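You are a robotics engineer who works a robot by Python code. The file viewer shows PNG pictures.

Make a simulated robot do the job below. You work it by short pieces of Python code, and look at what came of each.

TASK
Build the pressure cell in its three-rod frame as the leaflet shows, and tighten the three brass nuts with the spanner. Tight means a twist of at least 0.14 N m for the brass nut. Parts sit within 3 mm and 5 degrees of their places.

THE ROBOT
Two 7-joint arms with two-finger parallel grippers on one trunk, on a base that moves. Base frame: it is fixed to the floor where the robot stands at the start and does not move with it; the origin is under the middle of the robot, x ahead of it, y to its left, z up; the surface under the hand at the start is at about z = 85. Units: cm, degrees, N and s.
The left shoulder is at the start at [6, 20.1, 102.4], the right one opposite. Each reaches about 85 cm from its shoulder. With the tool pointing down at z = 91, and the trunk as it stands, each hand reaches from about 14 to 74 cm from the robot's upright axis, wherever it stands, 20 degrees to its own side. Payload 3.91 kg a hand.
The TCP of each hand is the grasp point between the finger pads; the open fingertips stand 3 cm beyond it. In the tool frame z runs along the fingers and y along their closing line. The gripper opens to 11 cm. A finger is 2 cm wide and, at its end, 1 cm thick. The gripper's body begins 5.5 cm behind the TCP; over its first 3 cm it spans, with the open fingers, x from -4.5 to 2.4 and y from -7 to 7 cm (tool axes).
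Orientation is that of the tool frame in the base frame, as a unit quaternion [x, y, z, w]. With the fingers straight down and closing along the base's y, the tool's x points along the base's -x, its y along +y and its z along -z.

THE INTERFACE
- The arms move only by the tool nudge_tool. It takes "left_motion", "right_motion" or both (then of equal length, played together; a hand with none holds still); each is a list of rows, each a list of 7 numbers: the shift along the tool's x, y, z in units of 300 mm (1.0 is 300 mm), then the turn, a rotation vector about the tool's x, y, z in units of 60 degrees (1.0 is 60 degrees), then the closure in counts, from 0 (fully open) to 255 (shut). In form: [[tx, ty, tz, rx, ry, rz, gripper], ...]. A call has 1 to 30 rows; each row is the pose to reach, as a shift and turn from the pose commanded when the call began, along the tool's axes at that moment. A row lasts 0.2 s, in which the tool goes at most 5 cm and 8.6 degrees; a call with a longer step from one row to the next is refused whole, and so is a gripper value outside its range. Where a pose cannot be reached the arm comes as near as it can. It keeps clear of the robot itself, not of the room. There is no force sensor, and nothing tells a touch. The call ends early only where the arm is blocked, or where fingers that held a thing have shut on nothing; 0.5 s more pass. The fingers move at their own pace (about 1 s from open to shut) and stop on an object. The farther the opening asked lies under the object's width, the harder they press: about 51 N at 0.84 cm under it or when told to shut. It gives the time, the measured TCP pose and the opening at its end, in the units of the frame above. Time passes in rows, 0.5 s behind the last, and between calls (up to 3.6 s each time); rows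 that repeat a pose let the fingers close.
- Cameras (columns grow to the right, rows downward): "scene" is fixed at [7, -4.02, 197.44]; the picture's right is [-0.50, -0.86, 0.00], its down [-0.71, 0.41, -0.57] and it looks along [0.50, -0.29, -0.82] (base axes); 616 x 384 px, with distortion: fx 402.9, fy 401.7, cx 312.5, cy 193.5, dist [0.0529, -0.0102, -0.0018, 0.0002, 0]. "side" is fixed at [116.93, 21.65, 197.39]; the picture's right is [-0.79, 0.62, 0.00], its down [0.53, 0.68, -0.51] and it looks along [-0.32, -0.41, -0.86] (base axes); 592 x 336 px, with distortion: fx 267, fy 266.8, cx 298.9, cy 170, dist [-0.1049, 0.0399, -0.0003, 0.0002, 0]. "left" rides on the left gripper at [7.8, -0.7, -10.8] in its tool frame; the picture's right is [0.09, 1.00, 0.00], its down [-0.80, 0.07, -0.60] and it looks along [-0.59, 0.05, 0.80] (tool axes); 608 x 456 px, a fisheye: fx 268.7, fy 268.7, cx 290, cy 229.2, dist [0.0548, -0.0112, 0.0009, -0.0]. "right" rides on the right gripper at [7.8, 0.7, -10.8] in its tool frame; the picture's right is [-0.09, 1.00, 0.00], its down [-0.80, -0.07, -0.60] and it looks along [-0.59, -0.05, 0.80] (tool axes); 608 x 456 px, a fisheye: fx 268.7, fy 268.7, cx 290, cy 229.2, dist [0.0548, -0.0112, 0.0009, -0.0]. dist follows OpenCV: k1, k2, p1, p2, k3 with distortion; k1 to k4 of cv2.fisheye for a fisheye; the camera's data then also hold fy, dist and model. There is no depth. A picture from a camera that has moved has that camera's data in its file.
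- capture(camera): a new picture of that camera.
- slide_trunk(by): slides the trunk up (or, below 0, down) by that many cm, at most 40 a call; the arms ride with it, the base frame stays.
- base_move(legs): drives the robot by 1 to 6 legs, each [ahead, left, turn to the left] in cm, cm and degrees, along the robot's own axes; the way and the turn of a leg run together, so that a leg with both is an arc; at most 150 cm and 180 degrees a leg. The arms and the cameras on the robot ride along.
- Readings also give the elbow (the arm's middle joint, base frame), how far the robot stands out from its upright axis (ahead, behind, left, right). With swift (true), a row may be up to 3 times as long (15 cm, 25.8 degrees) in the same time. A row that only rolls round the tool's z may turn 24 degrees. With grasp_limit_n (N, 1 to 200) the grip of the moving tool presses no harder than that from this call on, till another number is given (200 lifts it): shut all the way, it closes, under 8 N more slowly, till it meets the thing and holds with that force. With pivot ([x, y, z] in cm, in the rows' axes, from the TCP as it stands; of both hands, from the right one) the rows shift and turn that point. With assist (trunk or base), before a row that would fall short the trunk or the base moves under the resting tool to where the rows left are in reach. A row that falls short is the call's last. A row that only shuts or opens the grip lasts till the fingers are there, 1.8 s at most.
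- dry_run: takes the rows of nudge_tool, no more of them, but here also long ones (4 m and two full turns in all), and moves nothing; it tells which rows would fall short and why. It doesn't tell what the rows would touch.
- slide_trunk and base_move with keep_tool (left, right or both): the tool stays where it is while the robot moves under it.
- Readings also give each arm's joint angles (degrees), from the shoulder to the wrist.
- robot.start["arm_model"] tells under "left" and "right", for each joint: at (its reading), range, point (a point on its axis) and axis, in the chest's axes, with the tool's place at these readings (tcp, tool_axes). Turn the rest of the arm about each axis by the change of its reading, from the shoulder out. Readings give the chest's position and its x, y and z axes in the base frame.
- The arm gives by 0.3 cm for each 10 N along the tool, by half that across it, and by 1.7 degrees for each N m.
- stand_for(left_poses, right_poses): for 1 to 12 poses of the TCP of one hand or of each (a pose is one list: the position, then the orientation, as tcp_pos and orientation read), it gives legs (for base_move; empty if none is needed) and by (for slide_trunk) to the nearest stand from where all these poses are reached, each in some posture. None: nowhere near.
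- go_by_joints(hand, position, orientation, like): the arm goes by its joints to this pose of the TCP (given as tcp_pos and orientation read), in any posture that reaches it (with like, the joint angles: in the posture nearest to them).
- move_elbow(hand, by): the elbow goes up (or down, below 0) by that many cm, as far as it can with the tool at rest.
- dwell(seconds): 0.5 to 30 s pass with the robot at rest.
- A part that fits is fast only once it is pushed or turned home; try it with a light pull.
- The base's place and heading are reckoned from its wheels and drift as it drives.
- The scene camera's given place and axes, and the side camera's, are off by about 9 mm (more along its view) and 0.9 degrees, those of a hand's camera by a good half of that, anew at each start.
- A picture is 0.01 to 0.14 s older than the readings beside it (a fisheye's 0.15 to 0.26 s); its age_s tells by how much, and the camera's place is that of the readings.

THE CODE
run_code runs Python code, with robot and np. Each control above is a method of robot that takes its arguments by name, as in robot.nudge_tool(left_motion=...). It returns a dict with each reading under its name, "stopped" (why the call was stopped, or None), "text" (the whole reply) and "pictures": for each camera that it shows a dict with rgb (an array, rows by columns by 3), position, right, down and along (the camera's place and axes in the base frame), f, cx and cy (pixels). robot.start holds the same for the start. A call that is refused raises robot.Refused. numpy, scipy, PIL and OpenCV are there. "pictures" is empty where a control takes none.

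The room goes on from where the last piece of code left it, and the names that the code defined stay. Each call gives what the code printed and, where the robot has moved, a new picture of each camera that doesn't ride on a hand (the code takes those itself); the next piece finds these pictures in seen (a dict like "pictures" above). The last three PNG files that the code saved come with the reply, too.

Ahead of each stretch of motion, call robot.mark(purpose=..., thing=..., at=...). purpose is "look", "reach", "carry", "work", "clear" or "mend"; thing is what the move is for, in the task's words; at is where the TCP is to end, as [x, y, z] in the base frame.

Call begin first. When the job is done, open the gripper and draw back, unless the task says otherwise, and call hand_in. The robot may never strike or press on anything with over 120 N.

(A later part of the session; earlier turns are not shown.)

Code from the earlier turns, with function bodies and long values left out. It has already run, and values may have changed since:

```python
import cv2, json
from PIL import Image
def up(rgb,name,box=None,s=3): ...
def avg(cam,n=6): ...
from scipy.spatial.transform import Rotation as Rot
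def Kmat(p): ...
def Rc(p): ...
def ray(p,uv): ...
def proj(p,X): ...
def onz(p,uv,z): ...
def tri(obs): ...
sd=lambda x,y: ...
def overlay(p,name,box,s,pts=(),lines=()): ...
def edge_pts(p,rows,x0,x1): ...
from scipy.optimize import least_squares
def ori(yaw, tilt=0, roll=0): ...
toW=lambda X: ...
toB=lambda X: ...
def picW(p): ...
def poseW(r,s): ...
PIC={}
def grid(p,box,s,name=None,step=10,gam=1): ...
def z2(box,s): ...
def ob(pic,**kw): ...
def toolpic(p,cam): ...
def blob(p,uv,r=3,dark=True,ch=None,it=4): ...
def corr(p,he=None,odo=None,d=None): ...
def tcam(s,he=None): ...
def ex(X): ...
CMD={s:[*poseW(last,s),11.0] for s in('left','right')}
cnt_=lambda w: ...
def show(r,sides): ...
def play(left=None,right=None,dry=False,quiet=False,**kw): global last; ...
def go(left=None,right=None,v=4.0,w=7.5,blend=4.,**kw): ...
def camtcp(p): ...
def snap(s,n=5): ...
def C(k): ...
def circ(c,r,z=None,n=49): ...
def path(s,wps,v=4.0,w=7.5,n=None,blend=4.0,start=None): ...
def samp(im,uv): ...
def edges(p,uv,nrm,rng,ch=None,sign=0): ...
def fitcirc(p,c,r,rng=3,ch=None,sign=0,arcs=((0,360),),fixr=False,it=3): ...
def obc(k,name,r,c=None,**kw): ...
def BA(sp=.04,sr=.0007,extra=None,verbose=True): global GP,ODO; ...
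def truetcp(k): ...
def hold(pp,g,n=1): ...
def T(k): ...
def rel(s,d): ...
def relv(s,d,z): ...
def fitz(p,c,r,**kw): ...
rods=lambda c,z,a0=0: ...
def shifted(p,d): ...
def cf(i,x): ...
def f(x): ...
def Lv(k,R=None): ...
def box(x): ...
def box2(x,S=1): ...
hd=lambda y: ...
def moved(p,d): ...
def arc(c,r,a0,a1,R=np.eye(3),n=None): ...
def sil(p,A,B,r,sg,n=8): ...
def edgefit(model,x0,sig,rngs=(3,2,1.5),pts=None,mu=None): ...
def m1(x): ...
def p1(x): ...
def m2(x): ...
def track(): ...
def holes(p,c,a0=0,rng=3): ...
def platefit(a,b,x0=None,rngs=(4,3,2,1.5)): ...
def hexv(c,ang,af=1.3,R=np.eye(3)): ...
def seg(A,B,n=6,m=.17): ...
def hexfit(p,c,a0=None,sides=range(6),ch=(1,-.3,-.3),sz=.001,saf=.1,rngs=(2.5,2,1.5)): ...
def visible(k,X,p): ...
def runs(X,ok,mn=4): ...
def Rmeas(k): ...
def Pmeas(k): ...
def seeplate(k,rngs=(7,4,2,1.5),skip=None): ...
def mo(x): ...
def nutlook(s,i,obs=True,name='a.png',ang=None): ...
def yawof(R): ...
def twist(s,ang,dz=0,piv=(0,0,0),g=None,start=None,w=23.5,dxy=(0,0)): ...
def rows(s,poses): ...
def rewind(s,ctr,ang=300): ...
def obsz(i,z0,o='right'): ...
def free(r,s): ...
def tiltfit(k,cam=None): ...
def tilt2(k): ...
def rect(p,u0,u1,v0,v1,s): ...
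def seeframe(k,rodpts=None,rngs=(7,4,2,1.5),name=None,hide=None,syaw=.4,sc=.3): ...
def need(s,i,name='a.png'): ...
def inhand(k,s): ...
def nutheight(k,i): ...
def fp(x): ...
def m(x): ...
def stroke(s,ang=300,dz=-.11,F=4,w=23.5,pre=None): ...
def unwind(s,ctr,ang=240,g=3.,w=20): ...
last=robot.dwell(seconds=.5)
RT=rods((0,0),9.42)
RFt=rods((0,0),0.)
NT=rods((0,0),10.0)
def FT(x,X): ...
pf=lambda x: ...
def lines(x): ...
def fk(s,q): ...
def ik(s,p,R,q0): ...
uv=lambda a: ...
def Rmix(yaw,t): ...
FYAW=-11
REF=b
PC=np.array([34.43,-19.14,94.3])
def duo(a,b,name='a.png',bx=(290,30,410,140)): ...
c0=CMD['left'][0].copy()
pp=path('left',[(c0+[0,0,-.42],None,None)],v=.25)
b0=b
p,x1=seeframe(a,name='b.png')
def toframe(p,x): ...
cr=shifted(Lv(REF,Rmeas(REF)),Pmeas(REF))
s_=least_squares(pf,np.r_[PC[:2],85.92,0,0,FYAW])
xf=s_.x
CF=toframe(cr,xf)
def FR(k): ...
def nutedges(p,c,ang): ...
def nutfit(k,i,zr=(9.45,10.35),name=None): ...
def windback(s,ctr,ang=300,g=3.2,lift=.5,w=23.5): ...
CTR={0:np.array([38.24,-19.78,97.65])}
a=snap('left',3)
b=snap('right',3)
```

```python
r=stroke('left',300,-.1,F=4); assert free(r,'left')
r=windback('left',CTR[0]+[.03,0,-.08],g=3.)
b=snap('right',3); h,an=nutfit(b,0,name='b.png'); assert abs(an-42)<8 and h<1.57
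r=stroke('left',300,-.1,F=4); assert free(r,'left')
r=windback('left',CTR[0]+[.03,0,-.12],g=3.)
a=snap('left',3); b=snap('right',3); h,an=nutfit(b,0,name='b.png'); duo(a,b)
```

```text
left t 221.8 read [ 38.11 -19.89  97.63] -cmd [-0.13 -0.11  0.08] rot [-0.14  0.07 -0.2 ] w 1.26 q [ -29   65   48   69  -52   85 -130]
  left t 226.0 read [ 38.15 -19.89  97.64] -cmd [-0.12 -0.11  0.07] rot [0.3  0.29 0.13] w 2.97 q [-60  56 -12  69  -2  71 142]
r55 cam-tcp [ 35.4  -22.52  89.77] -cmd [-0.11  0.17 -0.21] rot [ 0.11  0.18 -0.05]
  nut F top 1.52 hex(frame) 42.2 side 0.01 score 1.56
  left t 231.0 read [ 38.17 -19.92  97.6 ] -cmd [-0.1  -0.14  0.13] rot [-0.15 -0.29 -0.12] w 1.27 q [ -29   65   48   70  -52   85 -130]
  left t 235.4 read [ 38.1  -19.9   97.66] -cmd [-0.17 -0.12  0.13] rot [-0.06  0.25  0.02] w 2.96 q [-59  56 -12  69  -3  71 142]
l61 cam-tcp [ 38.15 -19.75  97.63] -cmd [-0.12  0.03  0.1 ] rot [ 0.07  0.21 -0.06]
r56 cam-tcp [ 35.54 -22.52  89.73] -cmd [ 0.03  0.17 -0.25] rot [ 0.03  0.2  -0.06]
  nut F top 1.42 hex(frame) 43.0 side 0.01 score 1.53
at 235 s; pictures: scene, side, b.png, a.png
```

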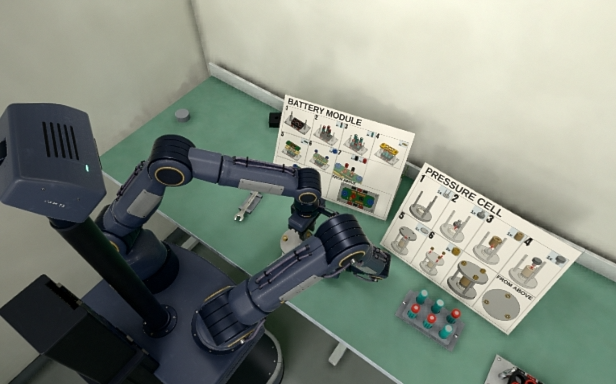

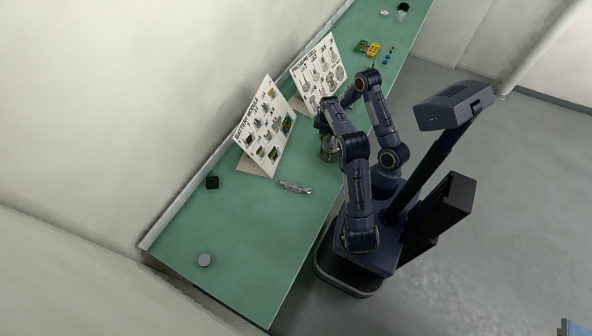

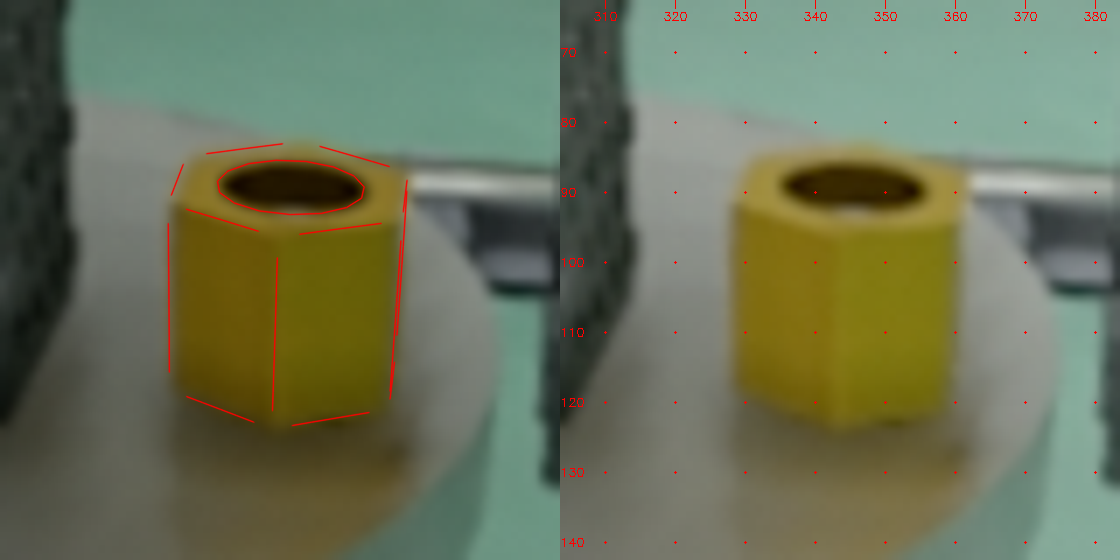

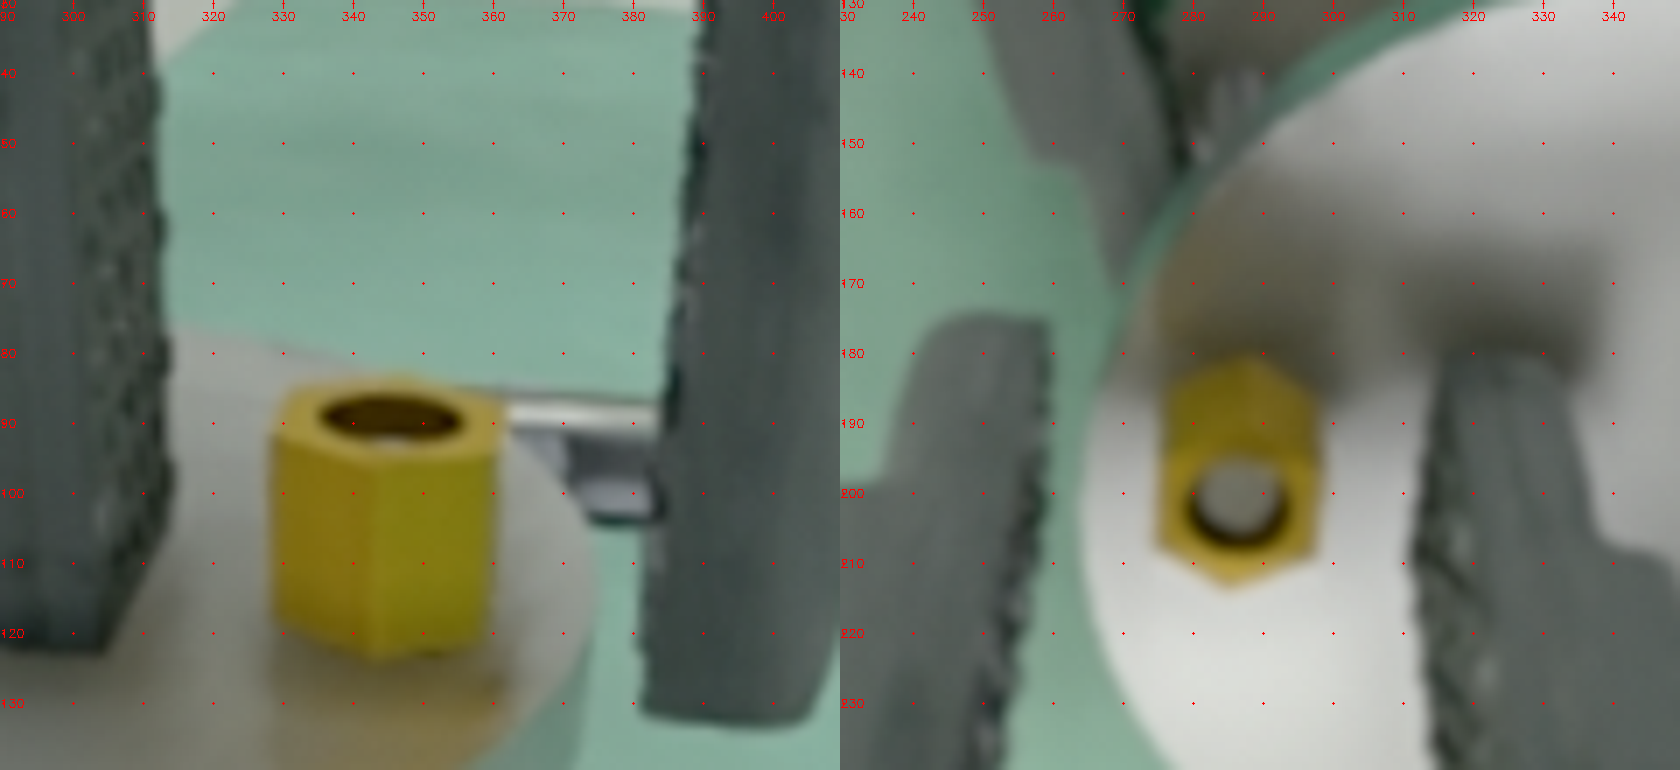

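```python
r=stroke('left',325,-.05,F=3.5); print(free(r,'left'))
b=snap('right',3); hR,aR=nutfit(b,2); nutfit(b,1)
p,x1=seeframe(a,name='a.png'); q=shifted(p,Pmeas(a)); xr,_=hexfit(q,rods(x1[:3]+Pmeas(a),(x1[:3]+Pmeas(a))[2]+1.54,FYAW)[2],None,ch=(1,0,-1),saf=.02); print(xr,(aR+FYAW)%60)
overlay(FR(b),'b.png',(150,40,400,290),4,[],lines(np.zeros(6)))
```

```text
left t 240.7 read [ 38.07 -19.96  97.57] -cmd [-0.2  -0.18  0.09] rot [-0.14  0.22 -0.31] w 1.27 q [ -28   67   52   69  -55   87 -154]
True
r57 cam-tcp [ 35.54 -22.54  89.73] -cmd [ 0.03  0.16 -0.26] rot [ 0.06  0.21 -0.07]
  nut R top 1.55 hex(frame) 32.0 side -0.02 score 1.69
  nut L top 1.14 hex(frame) 1.2 side 0.04 score 1.49
  frame [ 34.38 -19.1   94.29] +- [0.03 0.02 0.04] off [-0.02  0.05  0.03] tilt [-1.18 -0.51] yaw -11.00
[ 31.91 -21.99  95.83  23.25   1.3    0.41] 21.00925558030599
at 241 s; pictures: scene, side, a.png, b.png
```

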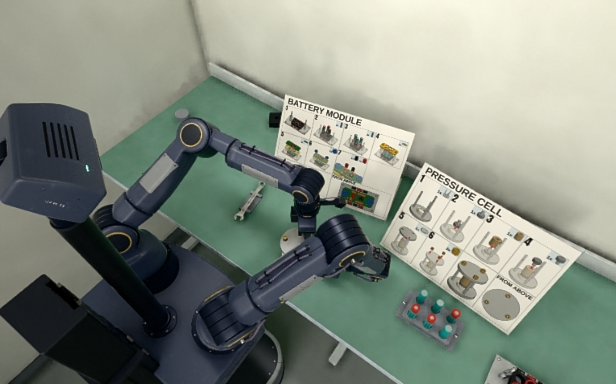

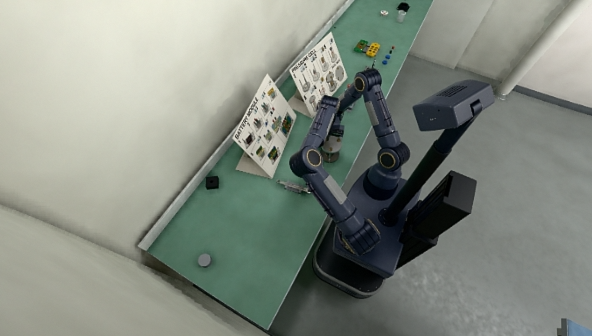

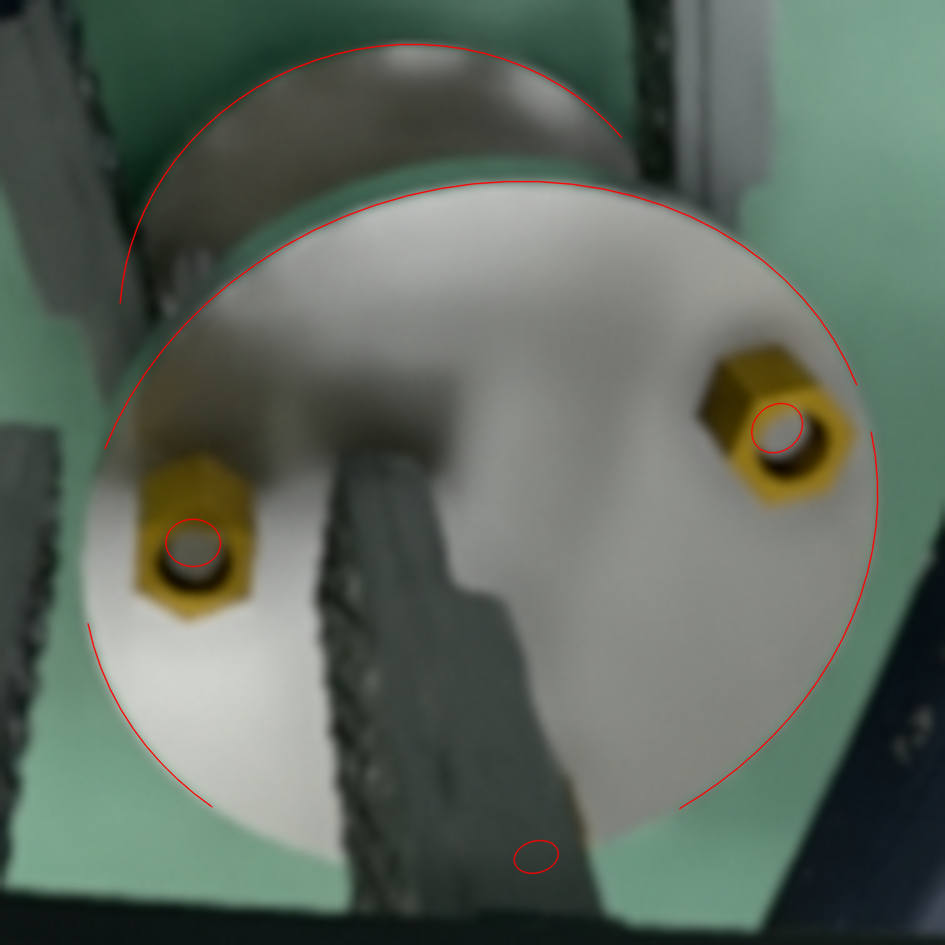

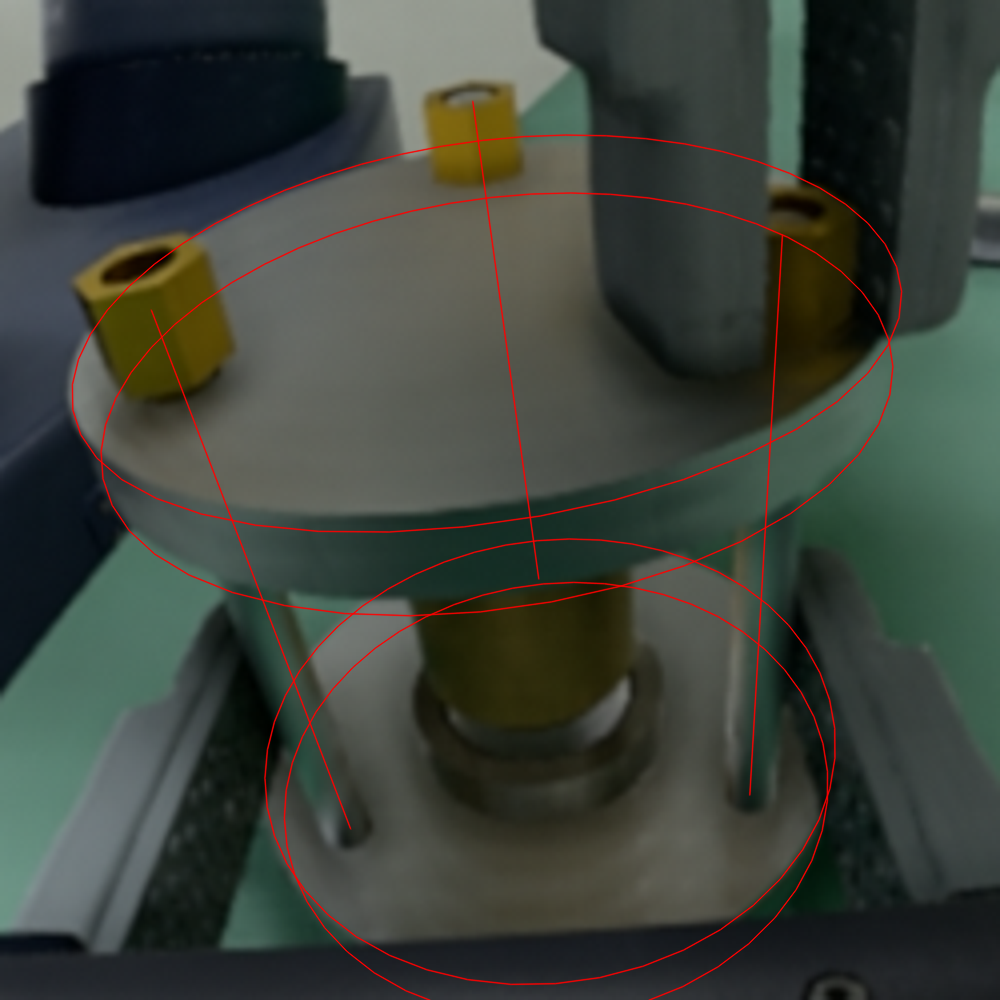

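```python
P_=fk('right',last['right_joint angles'])[2]; print(P_, toW(np.array(last['right_elbow'])))
CTR[2]=np.array([32.05,-21.93,97.75])
def dseg(X,A,B): t=np.clip((X-A)@(B-A)/((B-A)@(B-A)),0,1); return np.linalg.norm(X-A-t*(B-A))
for nm,pt_,rad in(('cam',[8.6,-.7,-11.9],2.),('body',[0,6,-8],3.),('wrist',[0,0,-20.5],4.5)):
    print(nm,[round(min(dseg(CTR[2]+[0,0,dz]+ori(y)@pt_,P_[3],P_[5]) for y in range(0,360,5))-rad,1) for dz in(0,2)])
Z_=lambda a,R_=CMD['left'][1]:Rot.from_euler('z',a,degrees=True).as_matrix()@R_
p0=CMD['left'][0]; up=np.array([0,0,2.0]); tot=317.5; n=12
pp=[(p0+up*.45,Z_(3),3.),(p0+up,Z_(11),3.)]+[(p0+up,Z_(11+(tot-11-44)*(j+1)/n),3.) for j in range(n)]
pp+=path('left',[((CTR[2]+[0,0,1.9]),Z_(tot-8),3.),(CTR[2],Z_(tot),3.)],v=2,w=8.3,blend=.8,start=pp[-1])
print(len(pp),np.array([p[0] for p in pp[-10:]])); play(left=pp,dry=True)
```

```text
[[  5.88 -14.57  87.25]
 [  5.86 -20.07 102.37]
 [ 12.56 -24.76 108.37]
 [ 28.2  -35.69 122.38]
 [ 32.53 -37.38 113.54]
 [ 41.74 -40.99  94.77]
 [ 39.61 -34.54  93.08]] [ 28.15 -35.88 122.38]
cam [np.float64(5.5), np.float64(5.1)]
body [np.float64(8.0), np.float64(7.5)]
wrist [np.float64(10.1), np.float64(9.9)]
23 [[ 38.27 -19.78  99.48]
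 [ 37.85 -19.93  99.49]
 [ 37.   -20.22  99.51]
 [ 35.78 -20.64  99.55]
 [ 34.57 -21.06  99.58]
 [ 33.36 -21.48  99.61]
 [ 32.25 -21.86  99.51]
 [ 32.05 -21.93  98.53]
 [ 32.05 -21.93  97.87]
 [ 32.05 -21.93  97.75]]
every row is in reach
at 241 s; pictures: scene, side
```

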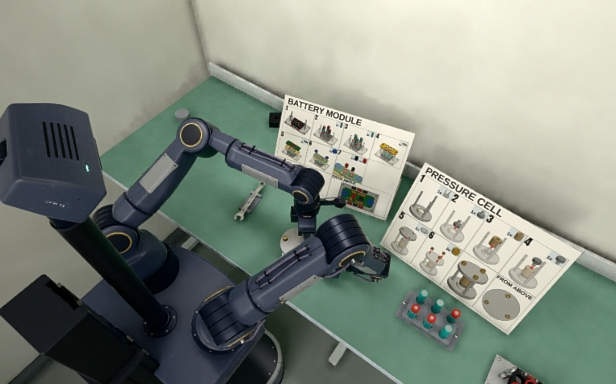

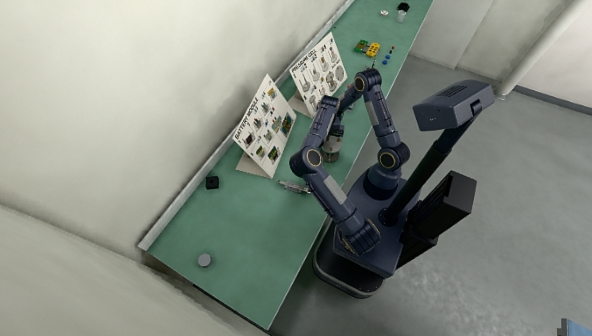

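```python
robot.mark(purpose='reach',thing='brass nut',at=toB(CTR[2]))
r=play(left=[(p0,CMD['left'][1],3.)],quiet=True); assert r['left_width']>2.5
last=r=robot.move_elbow(hand='right',by=-.8); print(r['stopped'],toW(np.array(r['right_elbow']))); show(r,['right'])
assert toW(np.array(r['right_elbow']))[1]<-37
r=play(left=pp)
a=snap('left',3); b=snap('right',3); duo(a,b,bx=(130,50,250,160)); hF,aF=nutfit(b,0,name='b.png')
q=Lv(a,Rmeas(a)); p,x1=seeframe(a); xr,_=hexfit(q,rods(x1[:3],x1[2]+1.54,FYAW)[2],None,ch=(1,0,-1),saf=.02); print(xr)
```

```text
None [ 26.53 -38.18 121.99]
  right t 242.4 read [ 35.46 -22.35  89.75] -cmd [-0.05  0.35 -0.24] rot [ 0.08  0.15 -0.11] w 7.35 q [26 44 -8 99 34 91 25]
  left t 247.5 read [ 31.94 -21.97  97.94] -cmd [-0.11 -0.04  0.19] rot [-0.41  0.23 -0.17] w 2.96 q [-64  54  -7  74  -4  69 143]
l62 cam-tcp [ 31.89 -22.04  97.9 ] -cmd [-0.16 -0.11  0.15] rot [-0.29  0.12 -0.09]
r58 cam-tcp [ 35.54 -22.55  89.73] -cmd [ 0.03  0.14 -0.26] rot [ 0.01  0.19 -0.01]
  nut F top 1.30 hex(frame) 16.2 side 0.00 score 1.63
  frame [ 34.47 -19.12  94.28] +- [0.03 0.03 0.09] off [-0.04  0.12  0.03] tilt [-1.04 -0.64] yaw -11.00
[ 0.07  0.02 -2.1  26.62  1.28  0.41]
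at 247 s; pictures: scene, side, a.png, b.png
```

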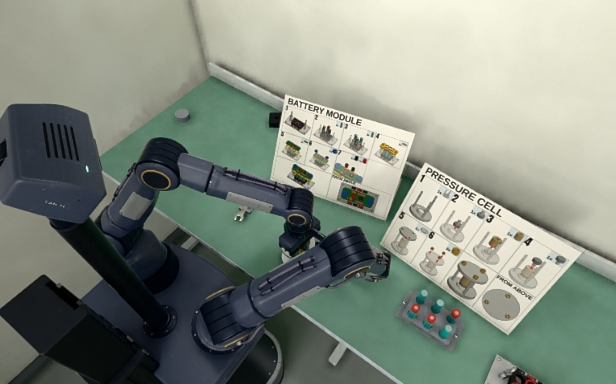

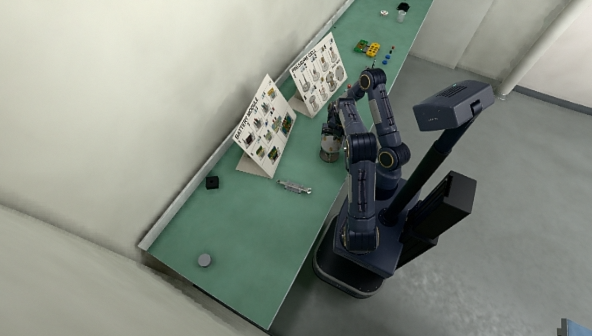

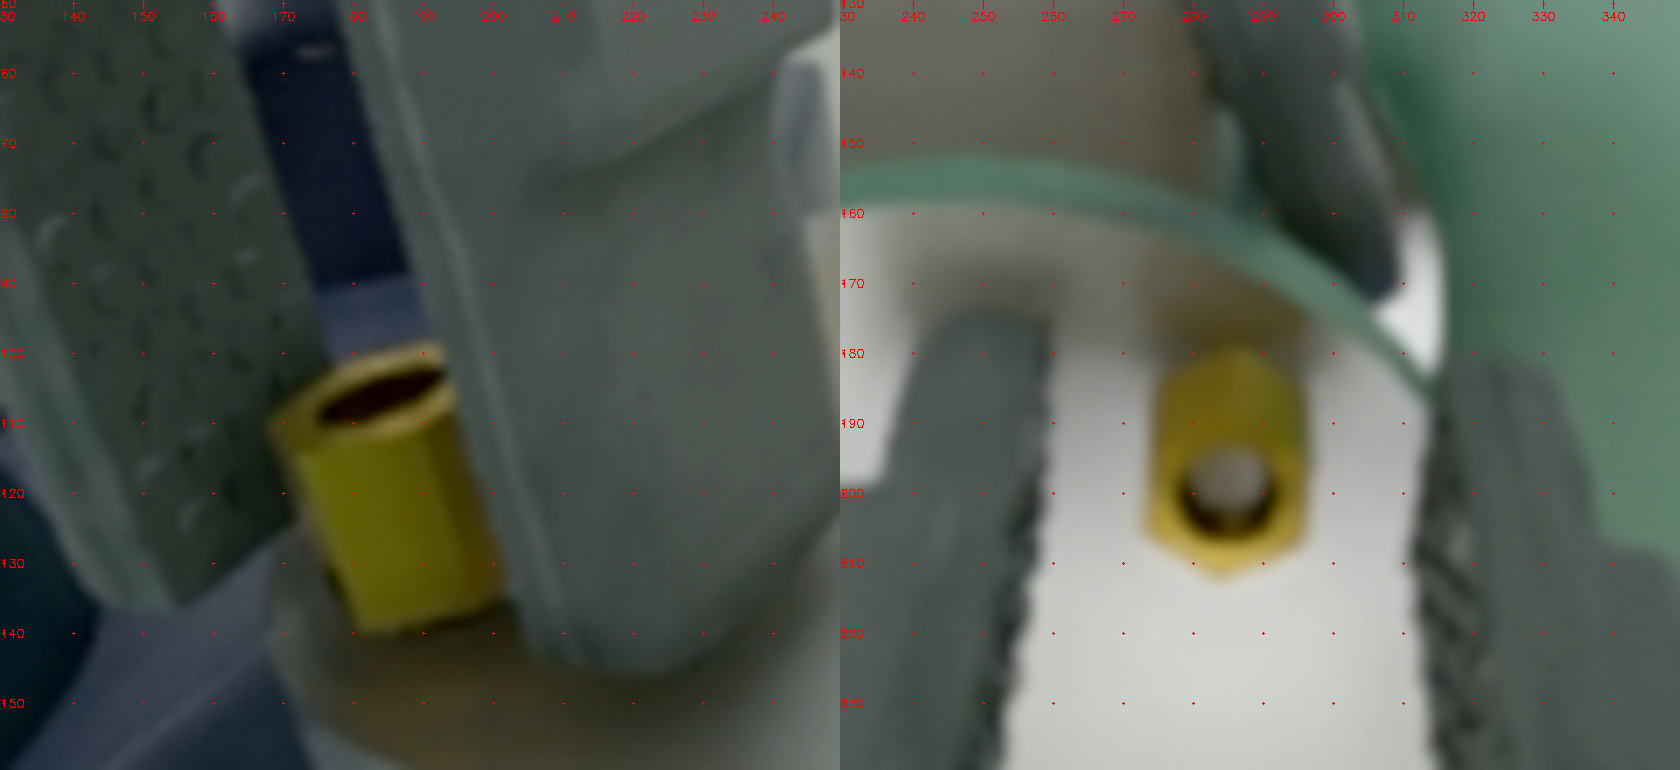

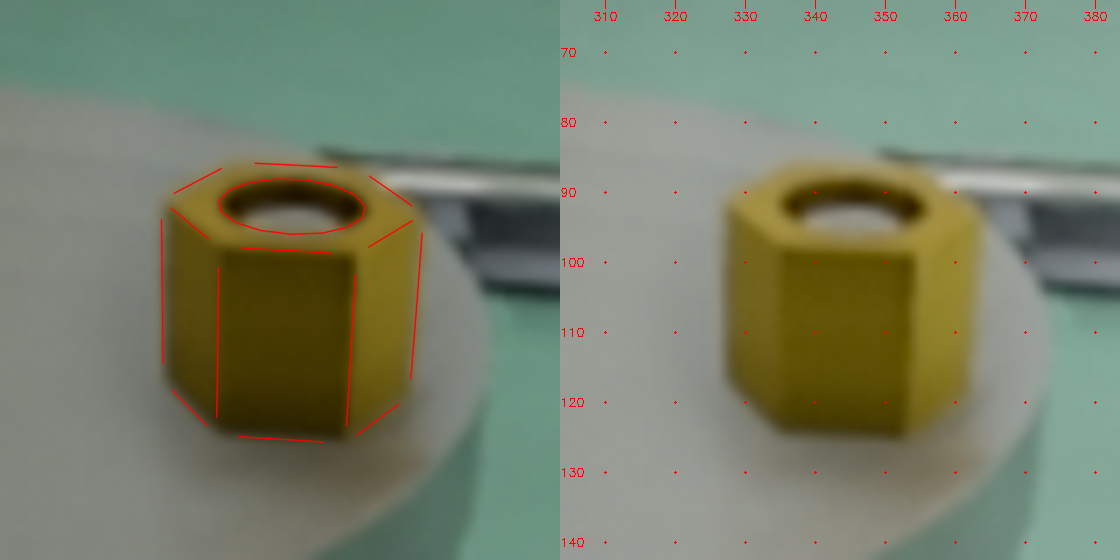

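```python
CTR[2]=np.array([32.1,-21.91,97.72])
robot.mark(purpose='work',thing='brass nut',at=toB(CTR[2]))
r=stroke('left',300,-.08,F=4); assert free(r,'left')
r=windback('left',CTR[2]+[0,0,-.04],g=3.)
b=snap('right',3); h,an=nutfit(b,2,name='b.png'); assert abs(an-33)<9 and h<1.52
r=stroke('left',300,-.08,F=3.5); assert free(r,'left')
r=windback('left',CTR[2]+[0,0,-.1],g=3.)
a=snap('left',3); b=snap('right',3); h,an=nutfit(b,2,name='b.png'); duo(a,b,bx=(130,50,250,160))
```

```text
left t 252.6 read [ 31.92 -22.08  97.88] -cmd [-0.13 -0.15  0.21] rot [-0.44 -0.11 -0.35] w 1.27 q [ -32   66   54   75  -54   85 -127]
  left t 256.7 read [ 31.97 -21.92  97.9 ] -cmd [-0.13 -0.01  0.22] rot [-0.13  0.39 -0.05] w 2.96 q [-64  54  -7  74  -5  69 144]
r59 cam-tcp [ 35.51 -22.52  89.85] -cmd [-0.    0.18 -0.14] rot [ 0.16  0.15 -0.2 ]
  nut R top 1.45 hex(frame) 34.0 side -0.01 score 1.36
  left t 261.7 read [ 31.88 -22.16  97.87] -cmd [-0.22 -0.25  0.27] rot [-0.47 -0.   -0.35] w 1.27 q [ -32   66   55   75  -55   85 -127]
  left t 265.9 read [ 32.03 -21.74  97.69] -cmd [-0.07  0.17  0.07] rot [ 0.06  0.22 -0.05] w 2.96 q [-63  54  -7  75  -5  69 144]
l63 cam-tcp [ 31.97 -21.72  97.6 ] -cmd [-0.13  0.19 -0.02] rot [0.08 0.38 0.14]
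r60 cam-tcp [ 35.5  -22.54  89.85] -cmd [-0.01  0.15 -0.13] rot [ 0.19  0.16 -0.22]
  nut R top 1.35 hex(frame) 19.4 side 0.01 score 1.30
at 266 s; pictures: scene, side, b.png, a.png
```

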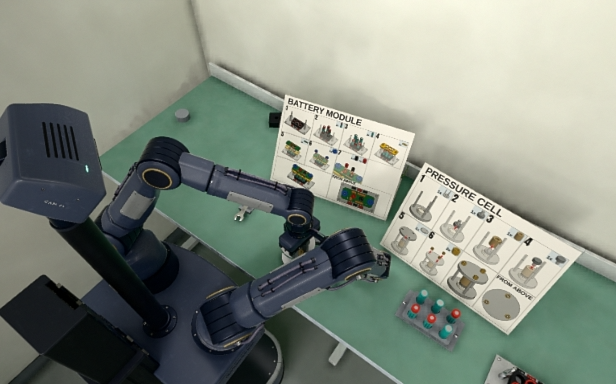

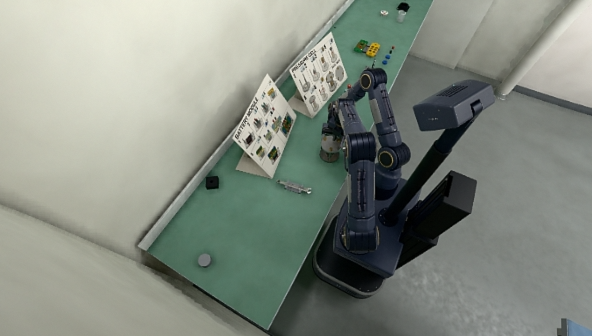

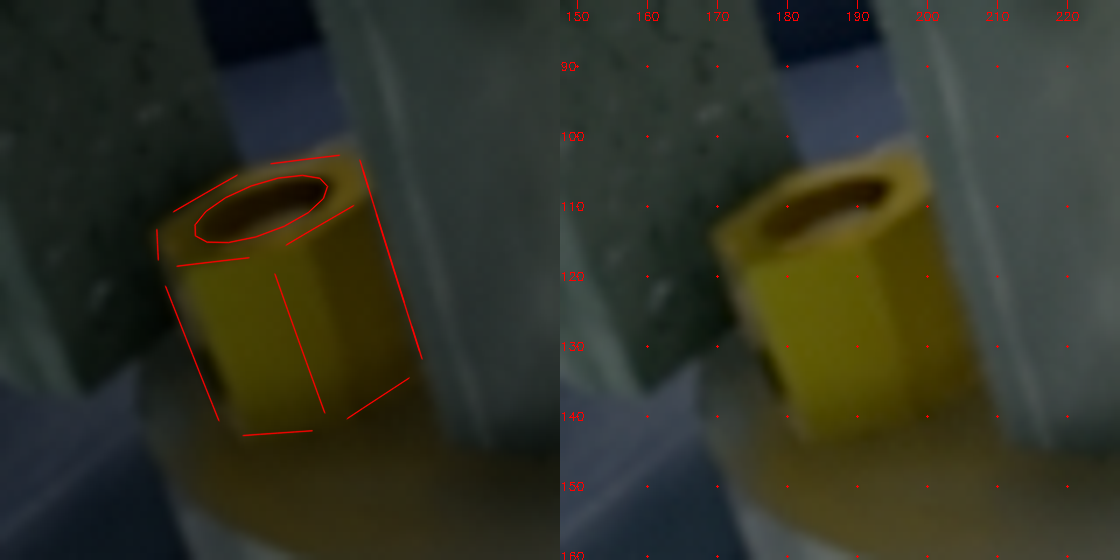

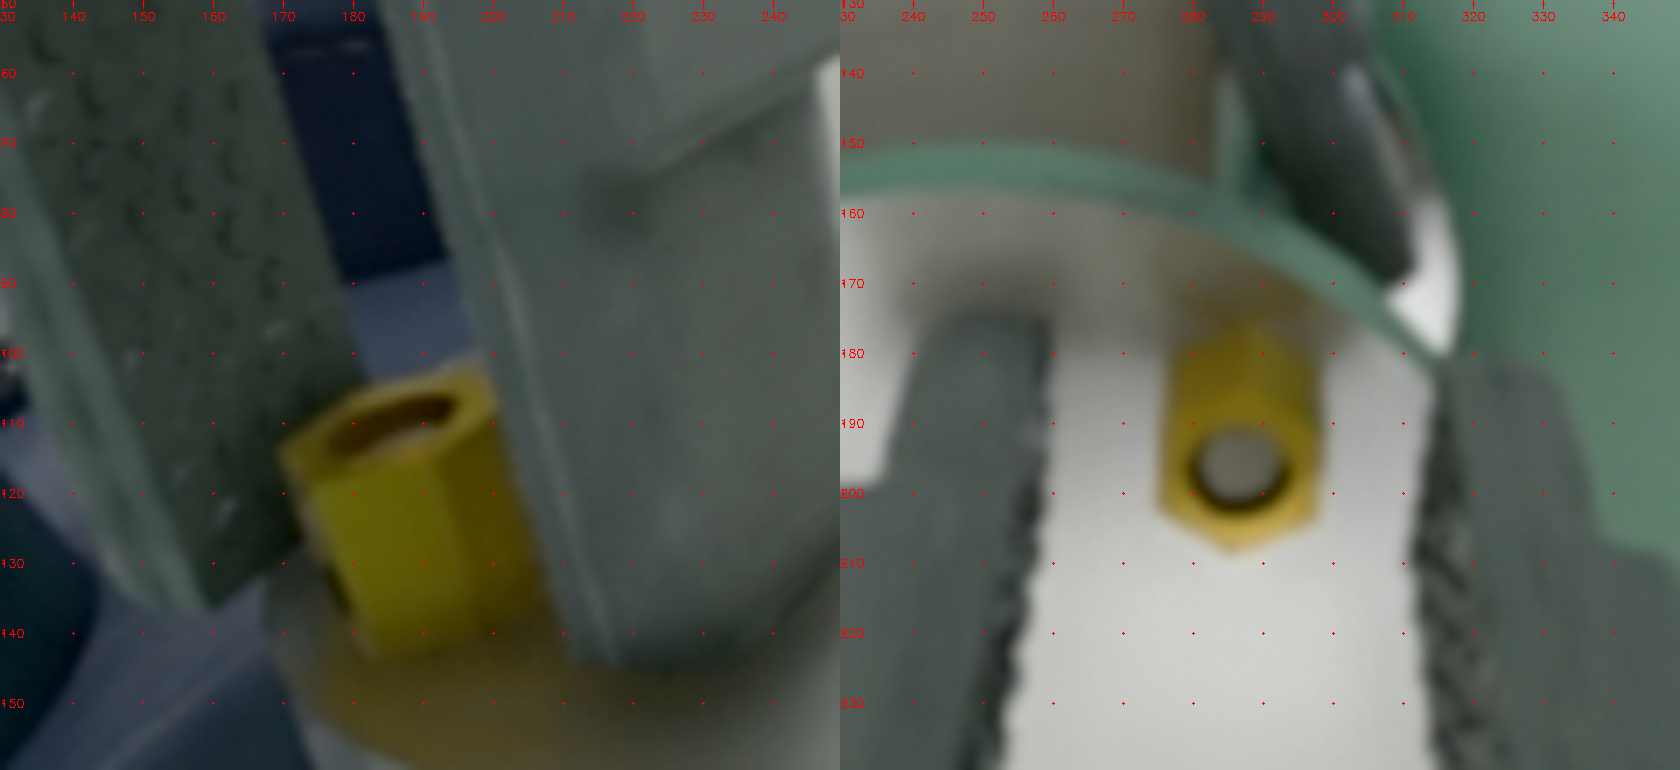

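```python
r=stroke('left',130,-.04,F=3,pre=np.array([-.04,-.1,0]),w=18); done=130
while free(r,'left') and done<300:
    r=play(left=twist('left',-65,-.02,w=18)); done+=65
print(done)
a=snap('left',3); b=snap('right',3); duo(a,b,bx=(130,50,250,160)); nutfit(b,0); nutfit(b,1)
overlay(FR(b),'b.png',(130,40,400,290),4,[],lines(np.zeros(6)))
```

```text
left t 269.7 read [ 31.89 -22.19  97.65] -cmd [-0.17 -0.18  0.07] rot [-0.28  0.3  -0.21] w 1.29 q [-47  56  22  74 -28  73  29]
  left t 271.3 read [ 31.87 -22.18  97.62] -cmd [-0.19 -0.17  0.06] rot [-0.11  0.05 -0.35] w 1.28 q [-40  59  36  74 -39  77 -30]
  left t 272.8 read [ 31.96 -22.15  97.71] -cmd [-0.1  -0.14  0.17] rot [-0.35 -0.1   0.02] w 1.45 q [-34  64  48  74 -49  82 -90]
260
l64 cam-tcp [ 32.05 -22.13  97.76] -cmd [-0.01 -0.12  0.22] rot [-0.41 -0.01  0.08]
r61 cam-tcp [ 35.5  -22.54  89.85] -cmd [-0.01  0.15 -0.13] rot [ 0.17  0.16 -0.23]
  nut F top 1.31 hex(frame) 16.0 side 0.00 score 1.61
  nut L top 1.14 hex(frame) 1.2 side 0.04 score 1.44
at 273 s; pictures: scene, side, a.png, b.png
```

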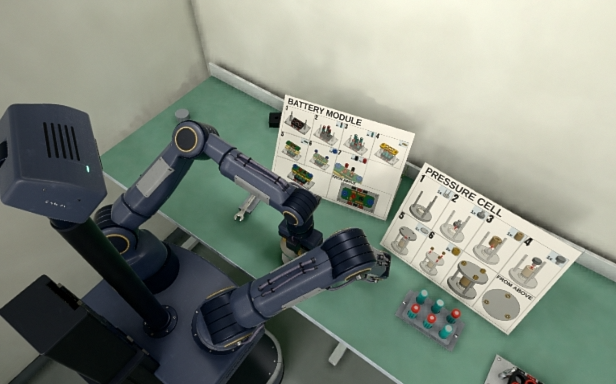

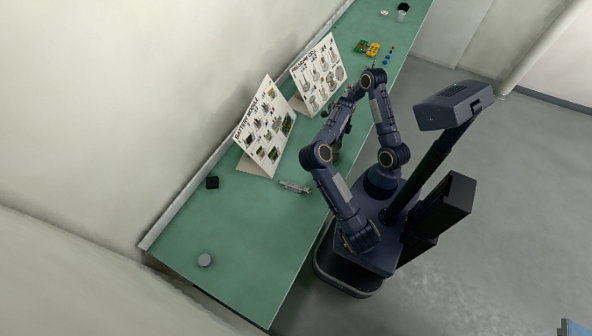

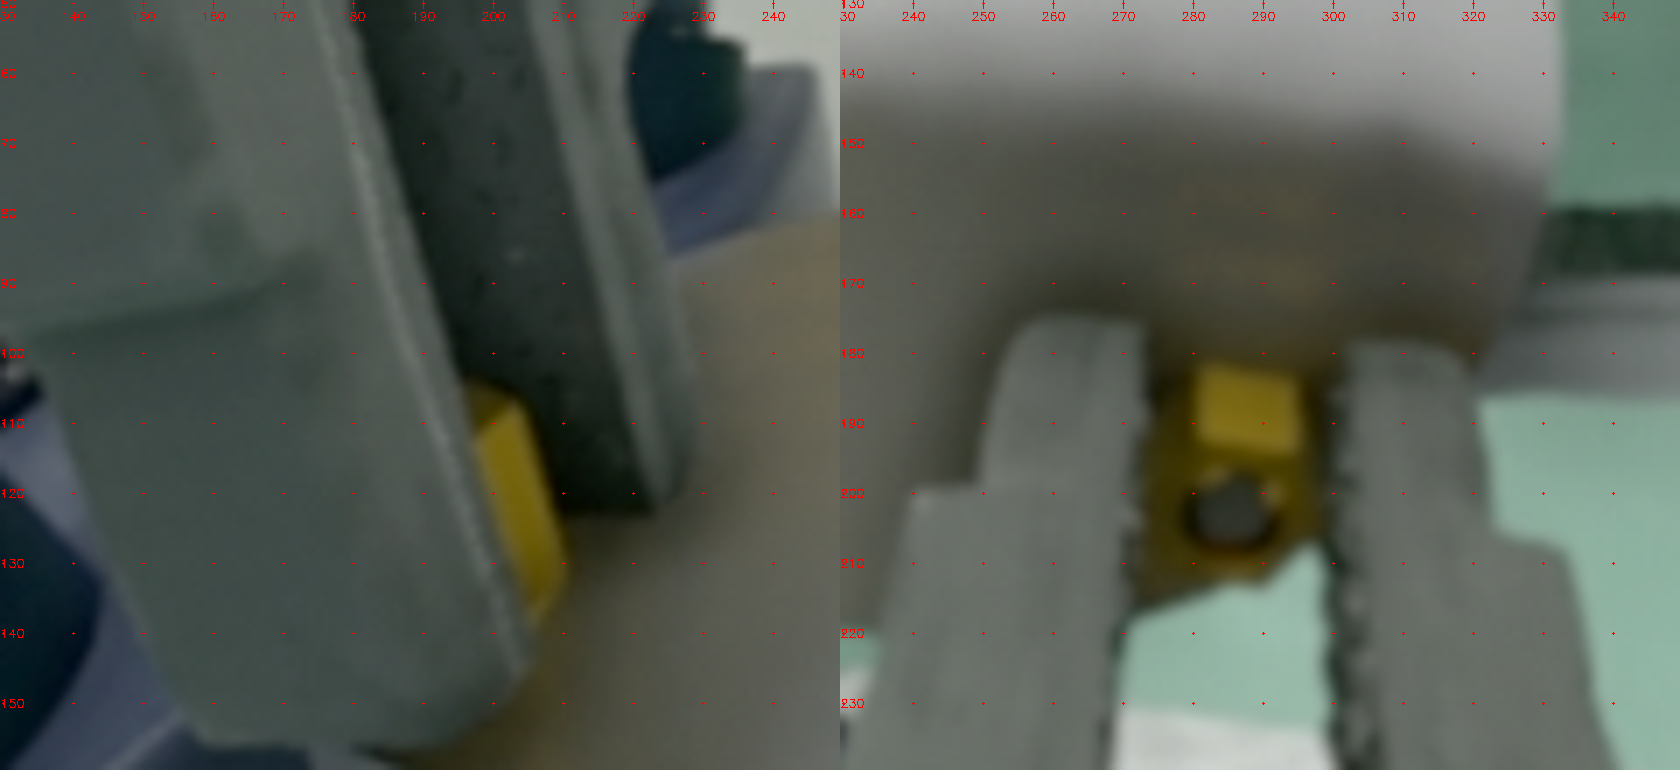

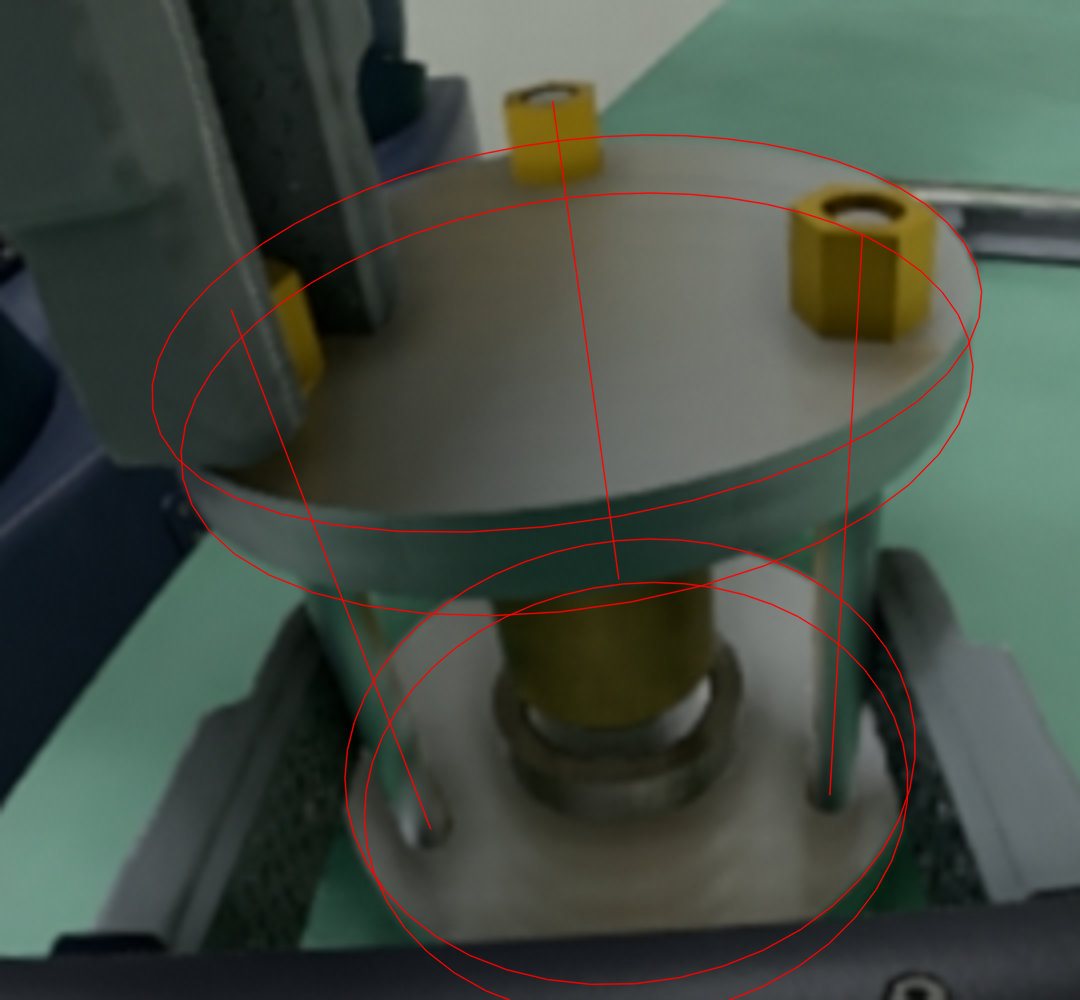

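```python
def Wc(k):
    try: return shifted(Lv(k,Rmeas(k)),Pmeas(k))
    except Exception as e: return C(k)
ring=np.array([49.14,6.99,86.64]); jaw=np.array([34.24,4.4,86.1]); out=[]
for k in PIC:
    try:
        p=Wc(k); u=proj(p,np.array([ring,jaw])); vis=[(0<x<608 and 0<y<262 and np.hypot(x-290,y-229)<315) for x,y in u]
        if any(vis): out.append((k,vis,np.round([np.linalg.norm(p['position']-ring),np.linalg.norm(p['position']-jaw)]),np.round(p['position'])))
    except Exception as e: pass
for o in out: 
    if min(o[2])<31: print(o[0],[int(v) for v in o[1]],o[2],o[3])
def cropat(k,X,half,s,lines=(),gam=1):
    p=Wc(k) if isinstance(k,str) else k; u=proj(p,X).astype(int); bx=(u[0]-half,u[1]-half,u[0]+half,u[1]+half); im=overlay(p,None,bx,s,[],lines) if len(lines) else grid(p,bx,s,gam=gam)
    if isinstance(k,str): cv2.putText(im,k,(5,im.shape[0]-8),0,.7,(255,255,0),2)
    return im
Image.fromarray(np.hstack([cropat(k,(ring+jaw)/2,100,4.5) for k in('l52','l31')])).save('a.png')
Image.fromarray(np.vstack([grid(PIC['r46'],(335,70,455,115),14),grid(PIC['r47'],(355,85,475,130),14)])).save('b.png')
```

```text
l2 [1, 1] [33. 28.] [ 28.  20. 109.]
r2 [1, 1] [31. 28.] [ 38. -13. 108.]
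l3 [1, 1] [33. 28.] [ 28.  20. 109.]
r3 [1, 1] [31. 28.] [ 38. -13. 108.]
l4 [1, 1] [33. 28.] [ 28.  20. 109.]
r4 [1, 1] [31. 28.] [ 38. -13. 108.]
r5 [0, 1] [27. 23.] [ 38. -13. 100.]
l5 [1, 1] [33. 28.] [ 28.  20. 109.]
l6 [1, 1] [33. 28.] [ 28.  20. 109.]
r6 [0, 1] [27. 23.] [ 38. -13. 100.]
r7 [1, 0] [27. 27.] [ 44. -14. 103.]
l7 [1, 1] [33. 28.] [ 28.  20. 109.]
r8 [1, 0] [25. 25.] [ 44. -14. 100.]
r9 [1, 0] [25. 25.] [ 44. -14. 100.]
r11 [0, 1] [37. 29.] [ 27. -18. 102.]
l8 [0, 1] [28. 21.] [ 28.  19. 100.]
l9 [0, 1] [28. 21.] [ 28.  19. 100.]
l15 [0, 1] [38. 30.] [ 27. -20. 103.]
l31 [1, 1] [23. 20.] [ 35.  15. 104.]
l32 [0, 1] [21. 17.] [35. 16. 99.]
l33 [0, 1] [21. 17.] [35. 16. 99.]
l49 [1, 1] [30. 23.] [ 29.   1. 108.]
l50 [1, 1] [30. 23.] [ 29.   1. 108.]
l51 [1, 1] [30. 23.] [ 29.   1. 108.]
l52 [1, 1] [30. 23.] [ 29.   1. 108.]
l53 [1, 1] [30. 23.] [ 29.   1. 108.]
l54 [1, 1] [30. 23.] [ 29.   1. 108.]
l55 [1, 1] [30. 23.] [ 29.   1. 108.]
at 273 s; pictures: a.png, b.png
```

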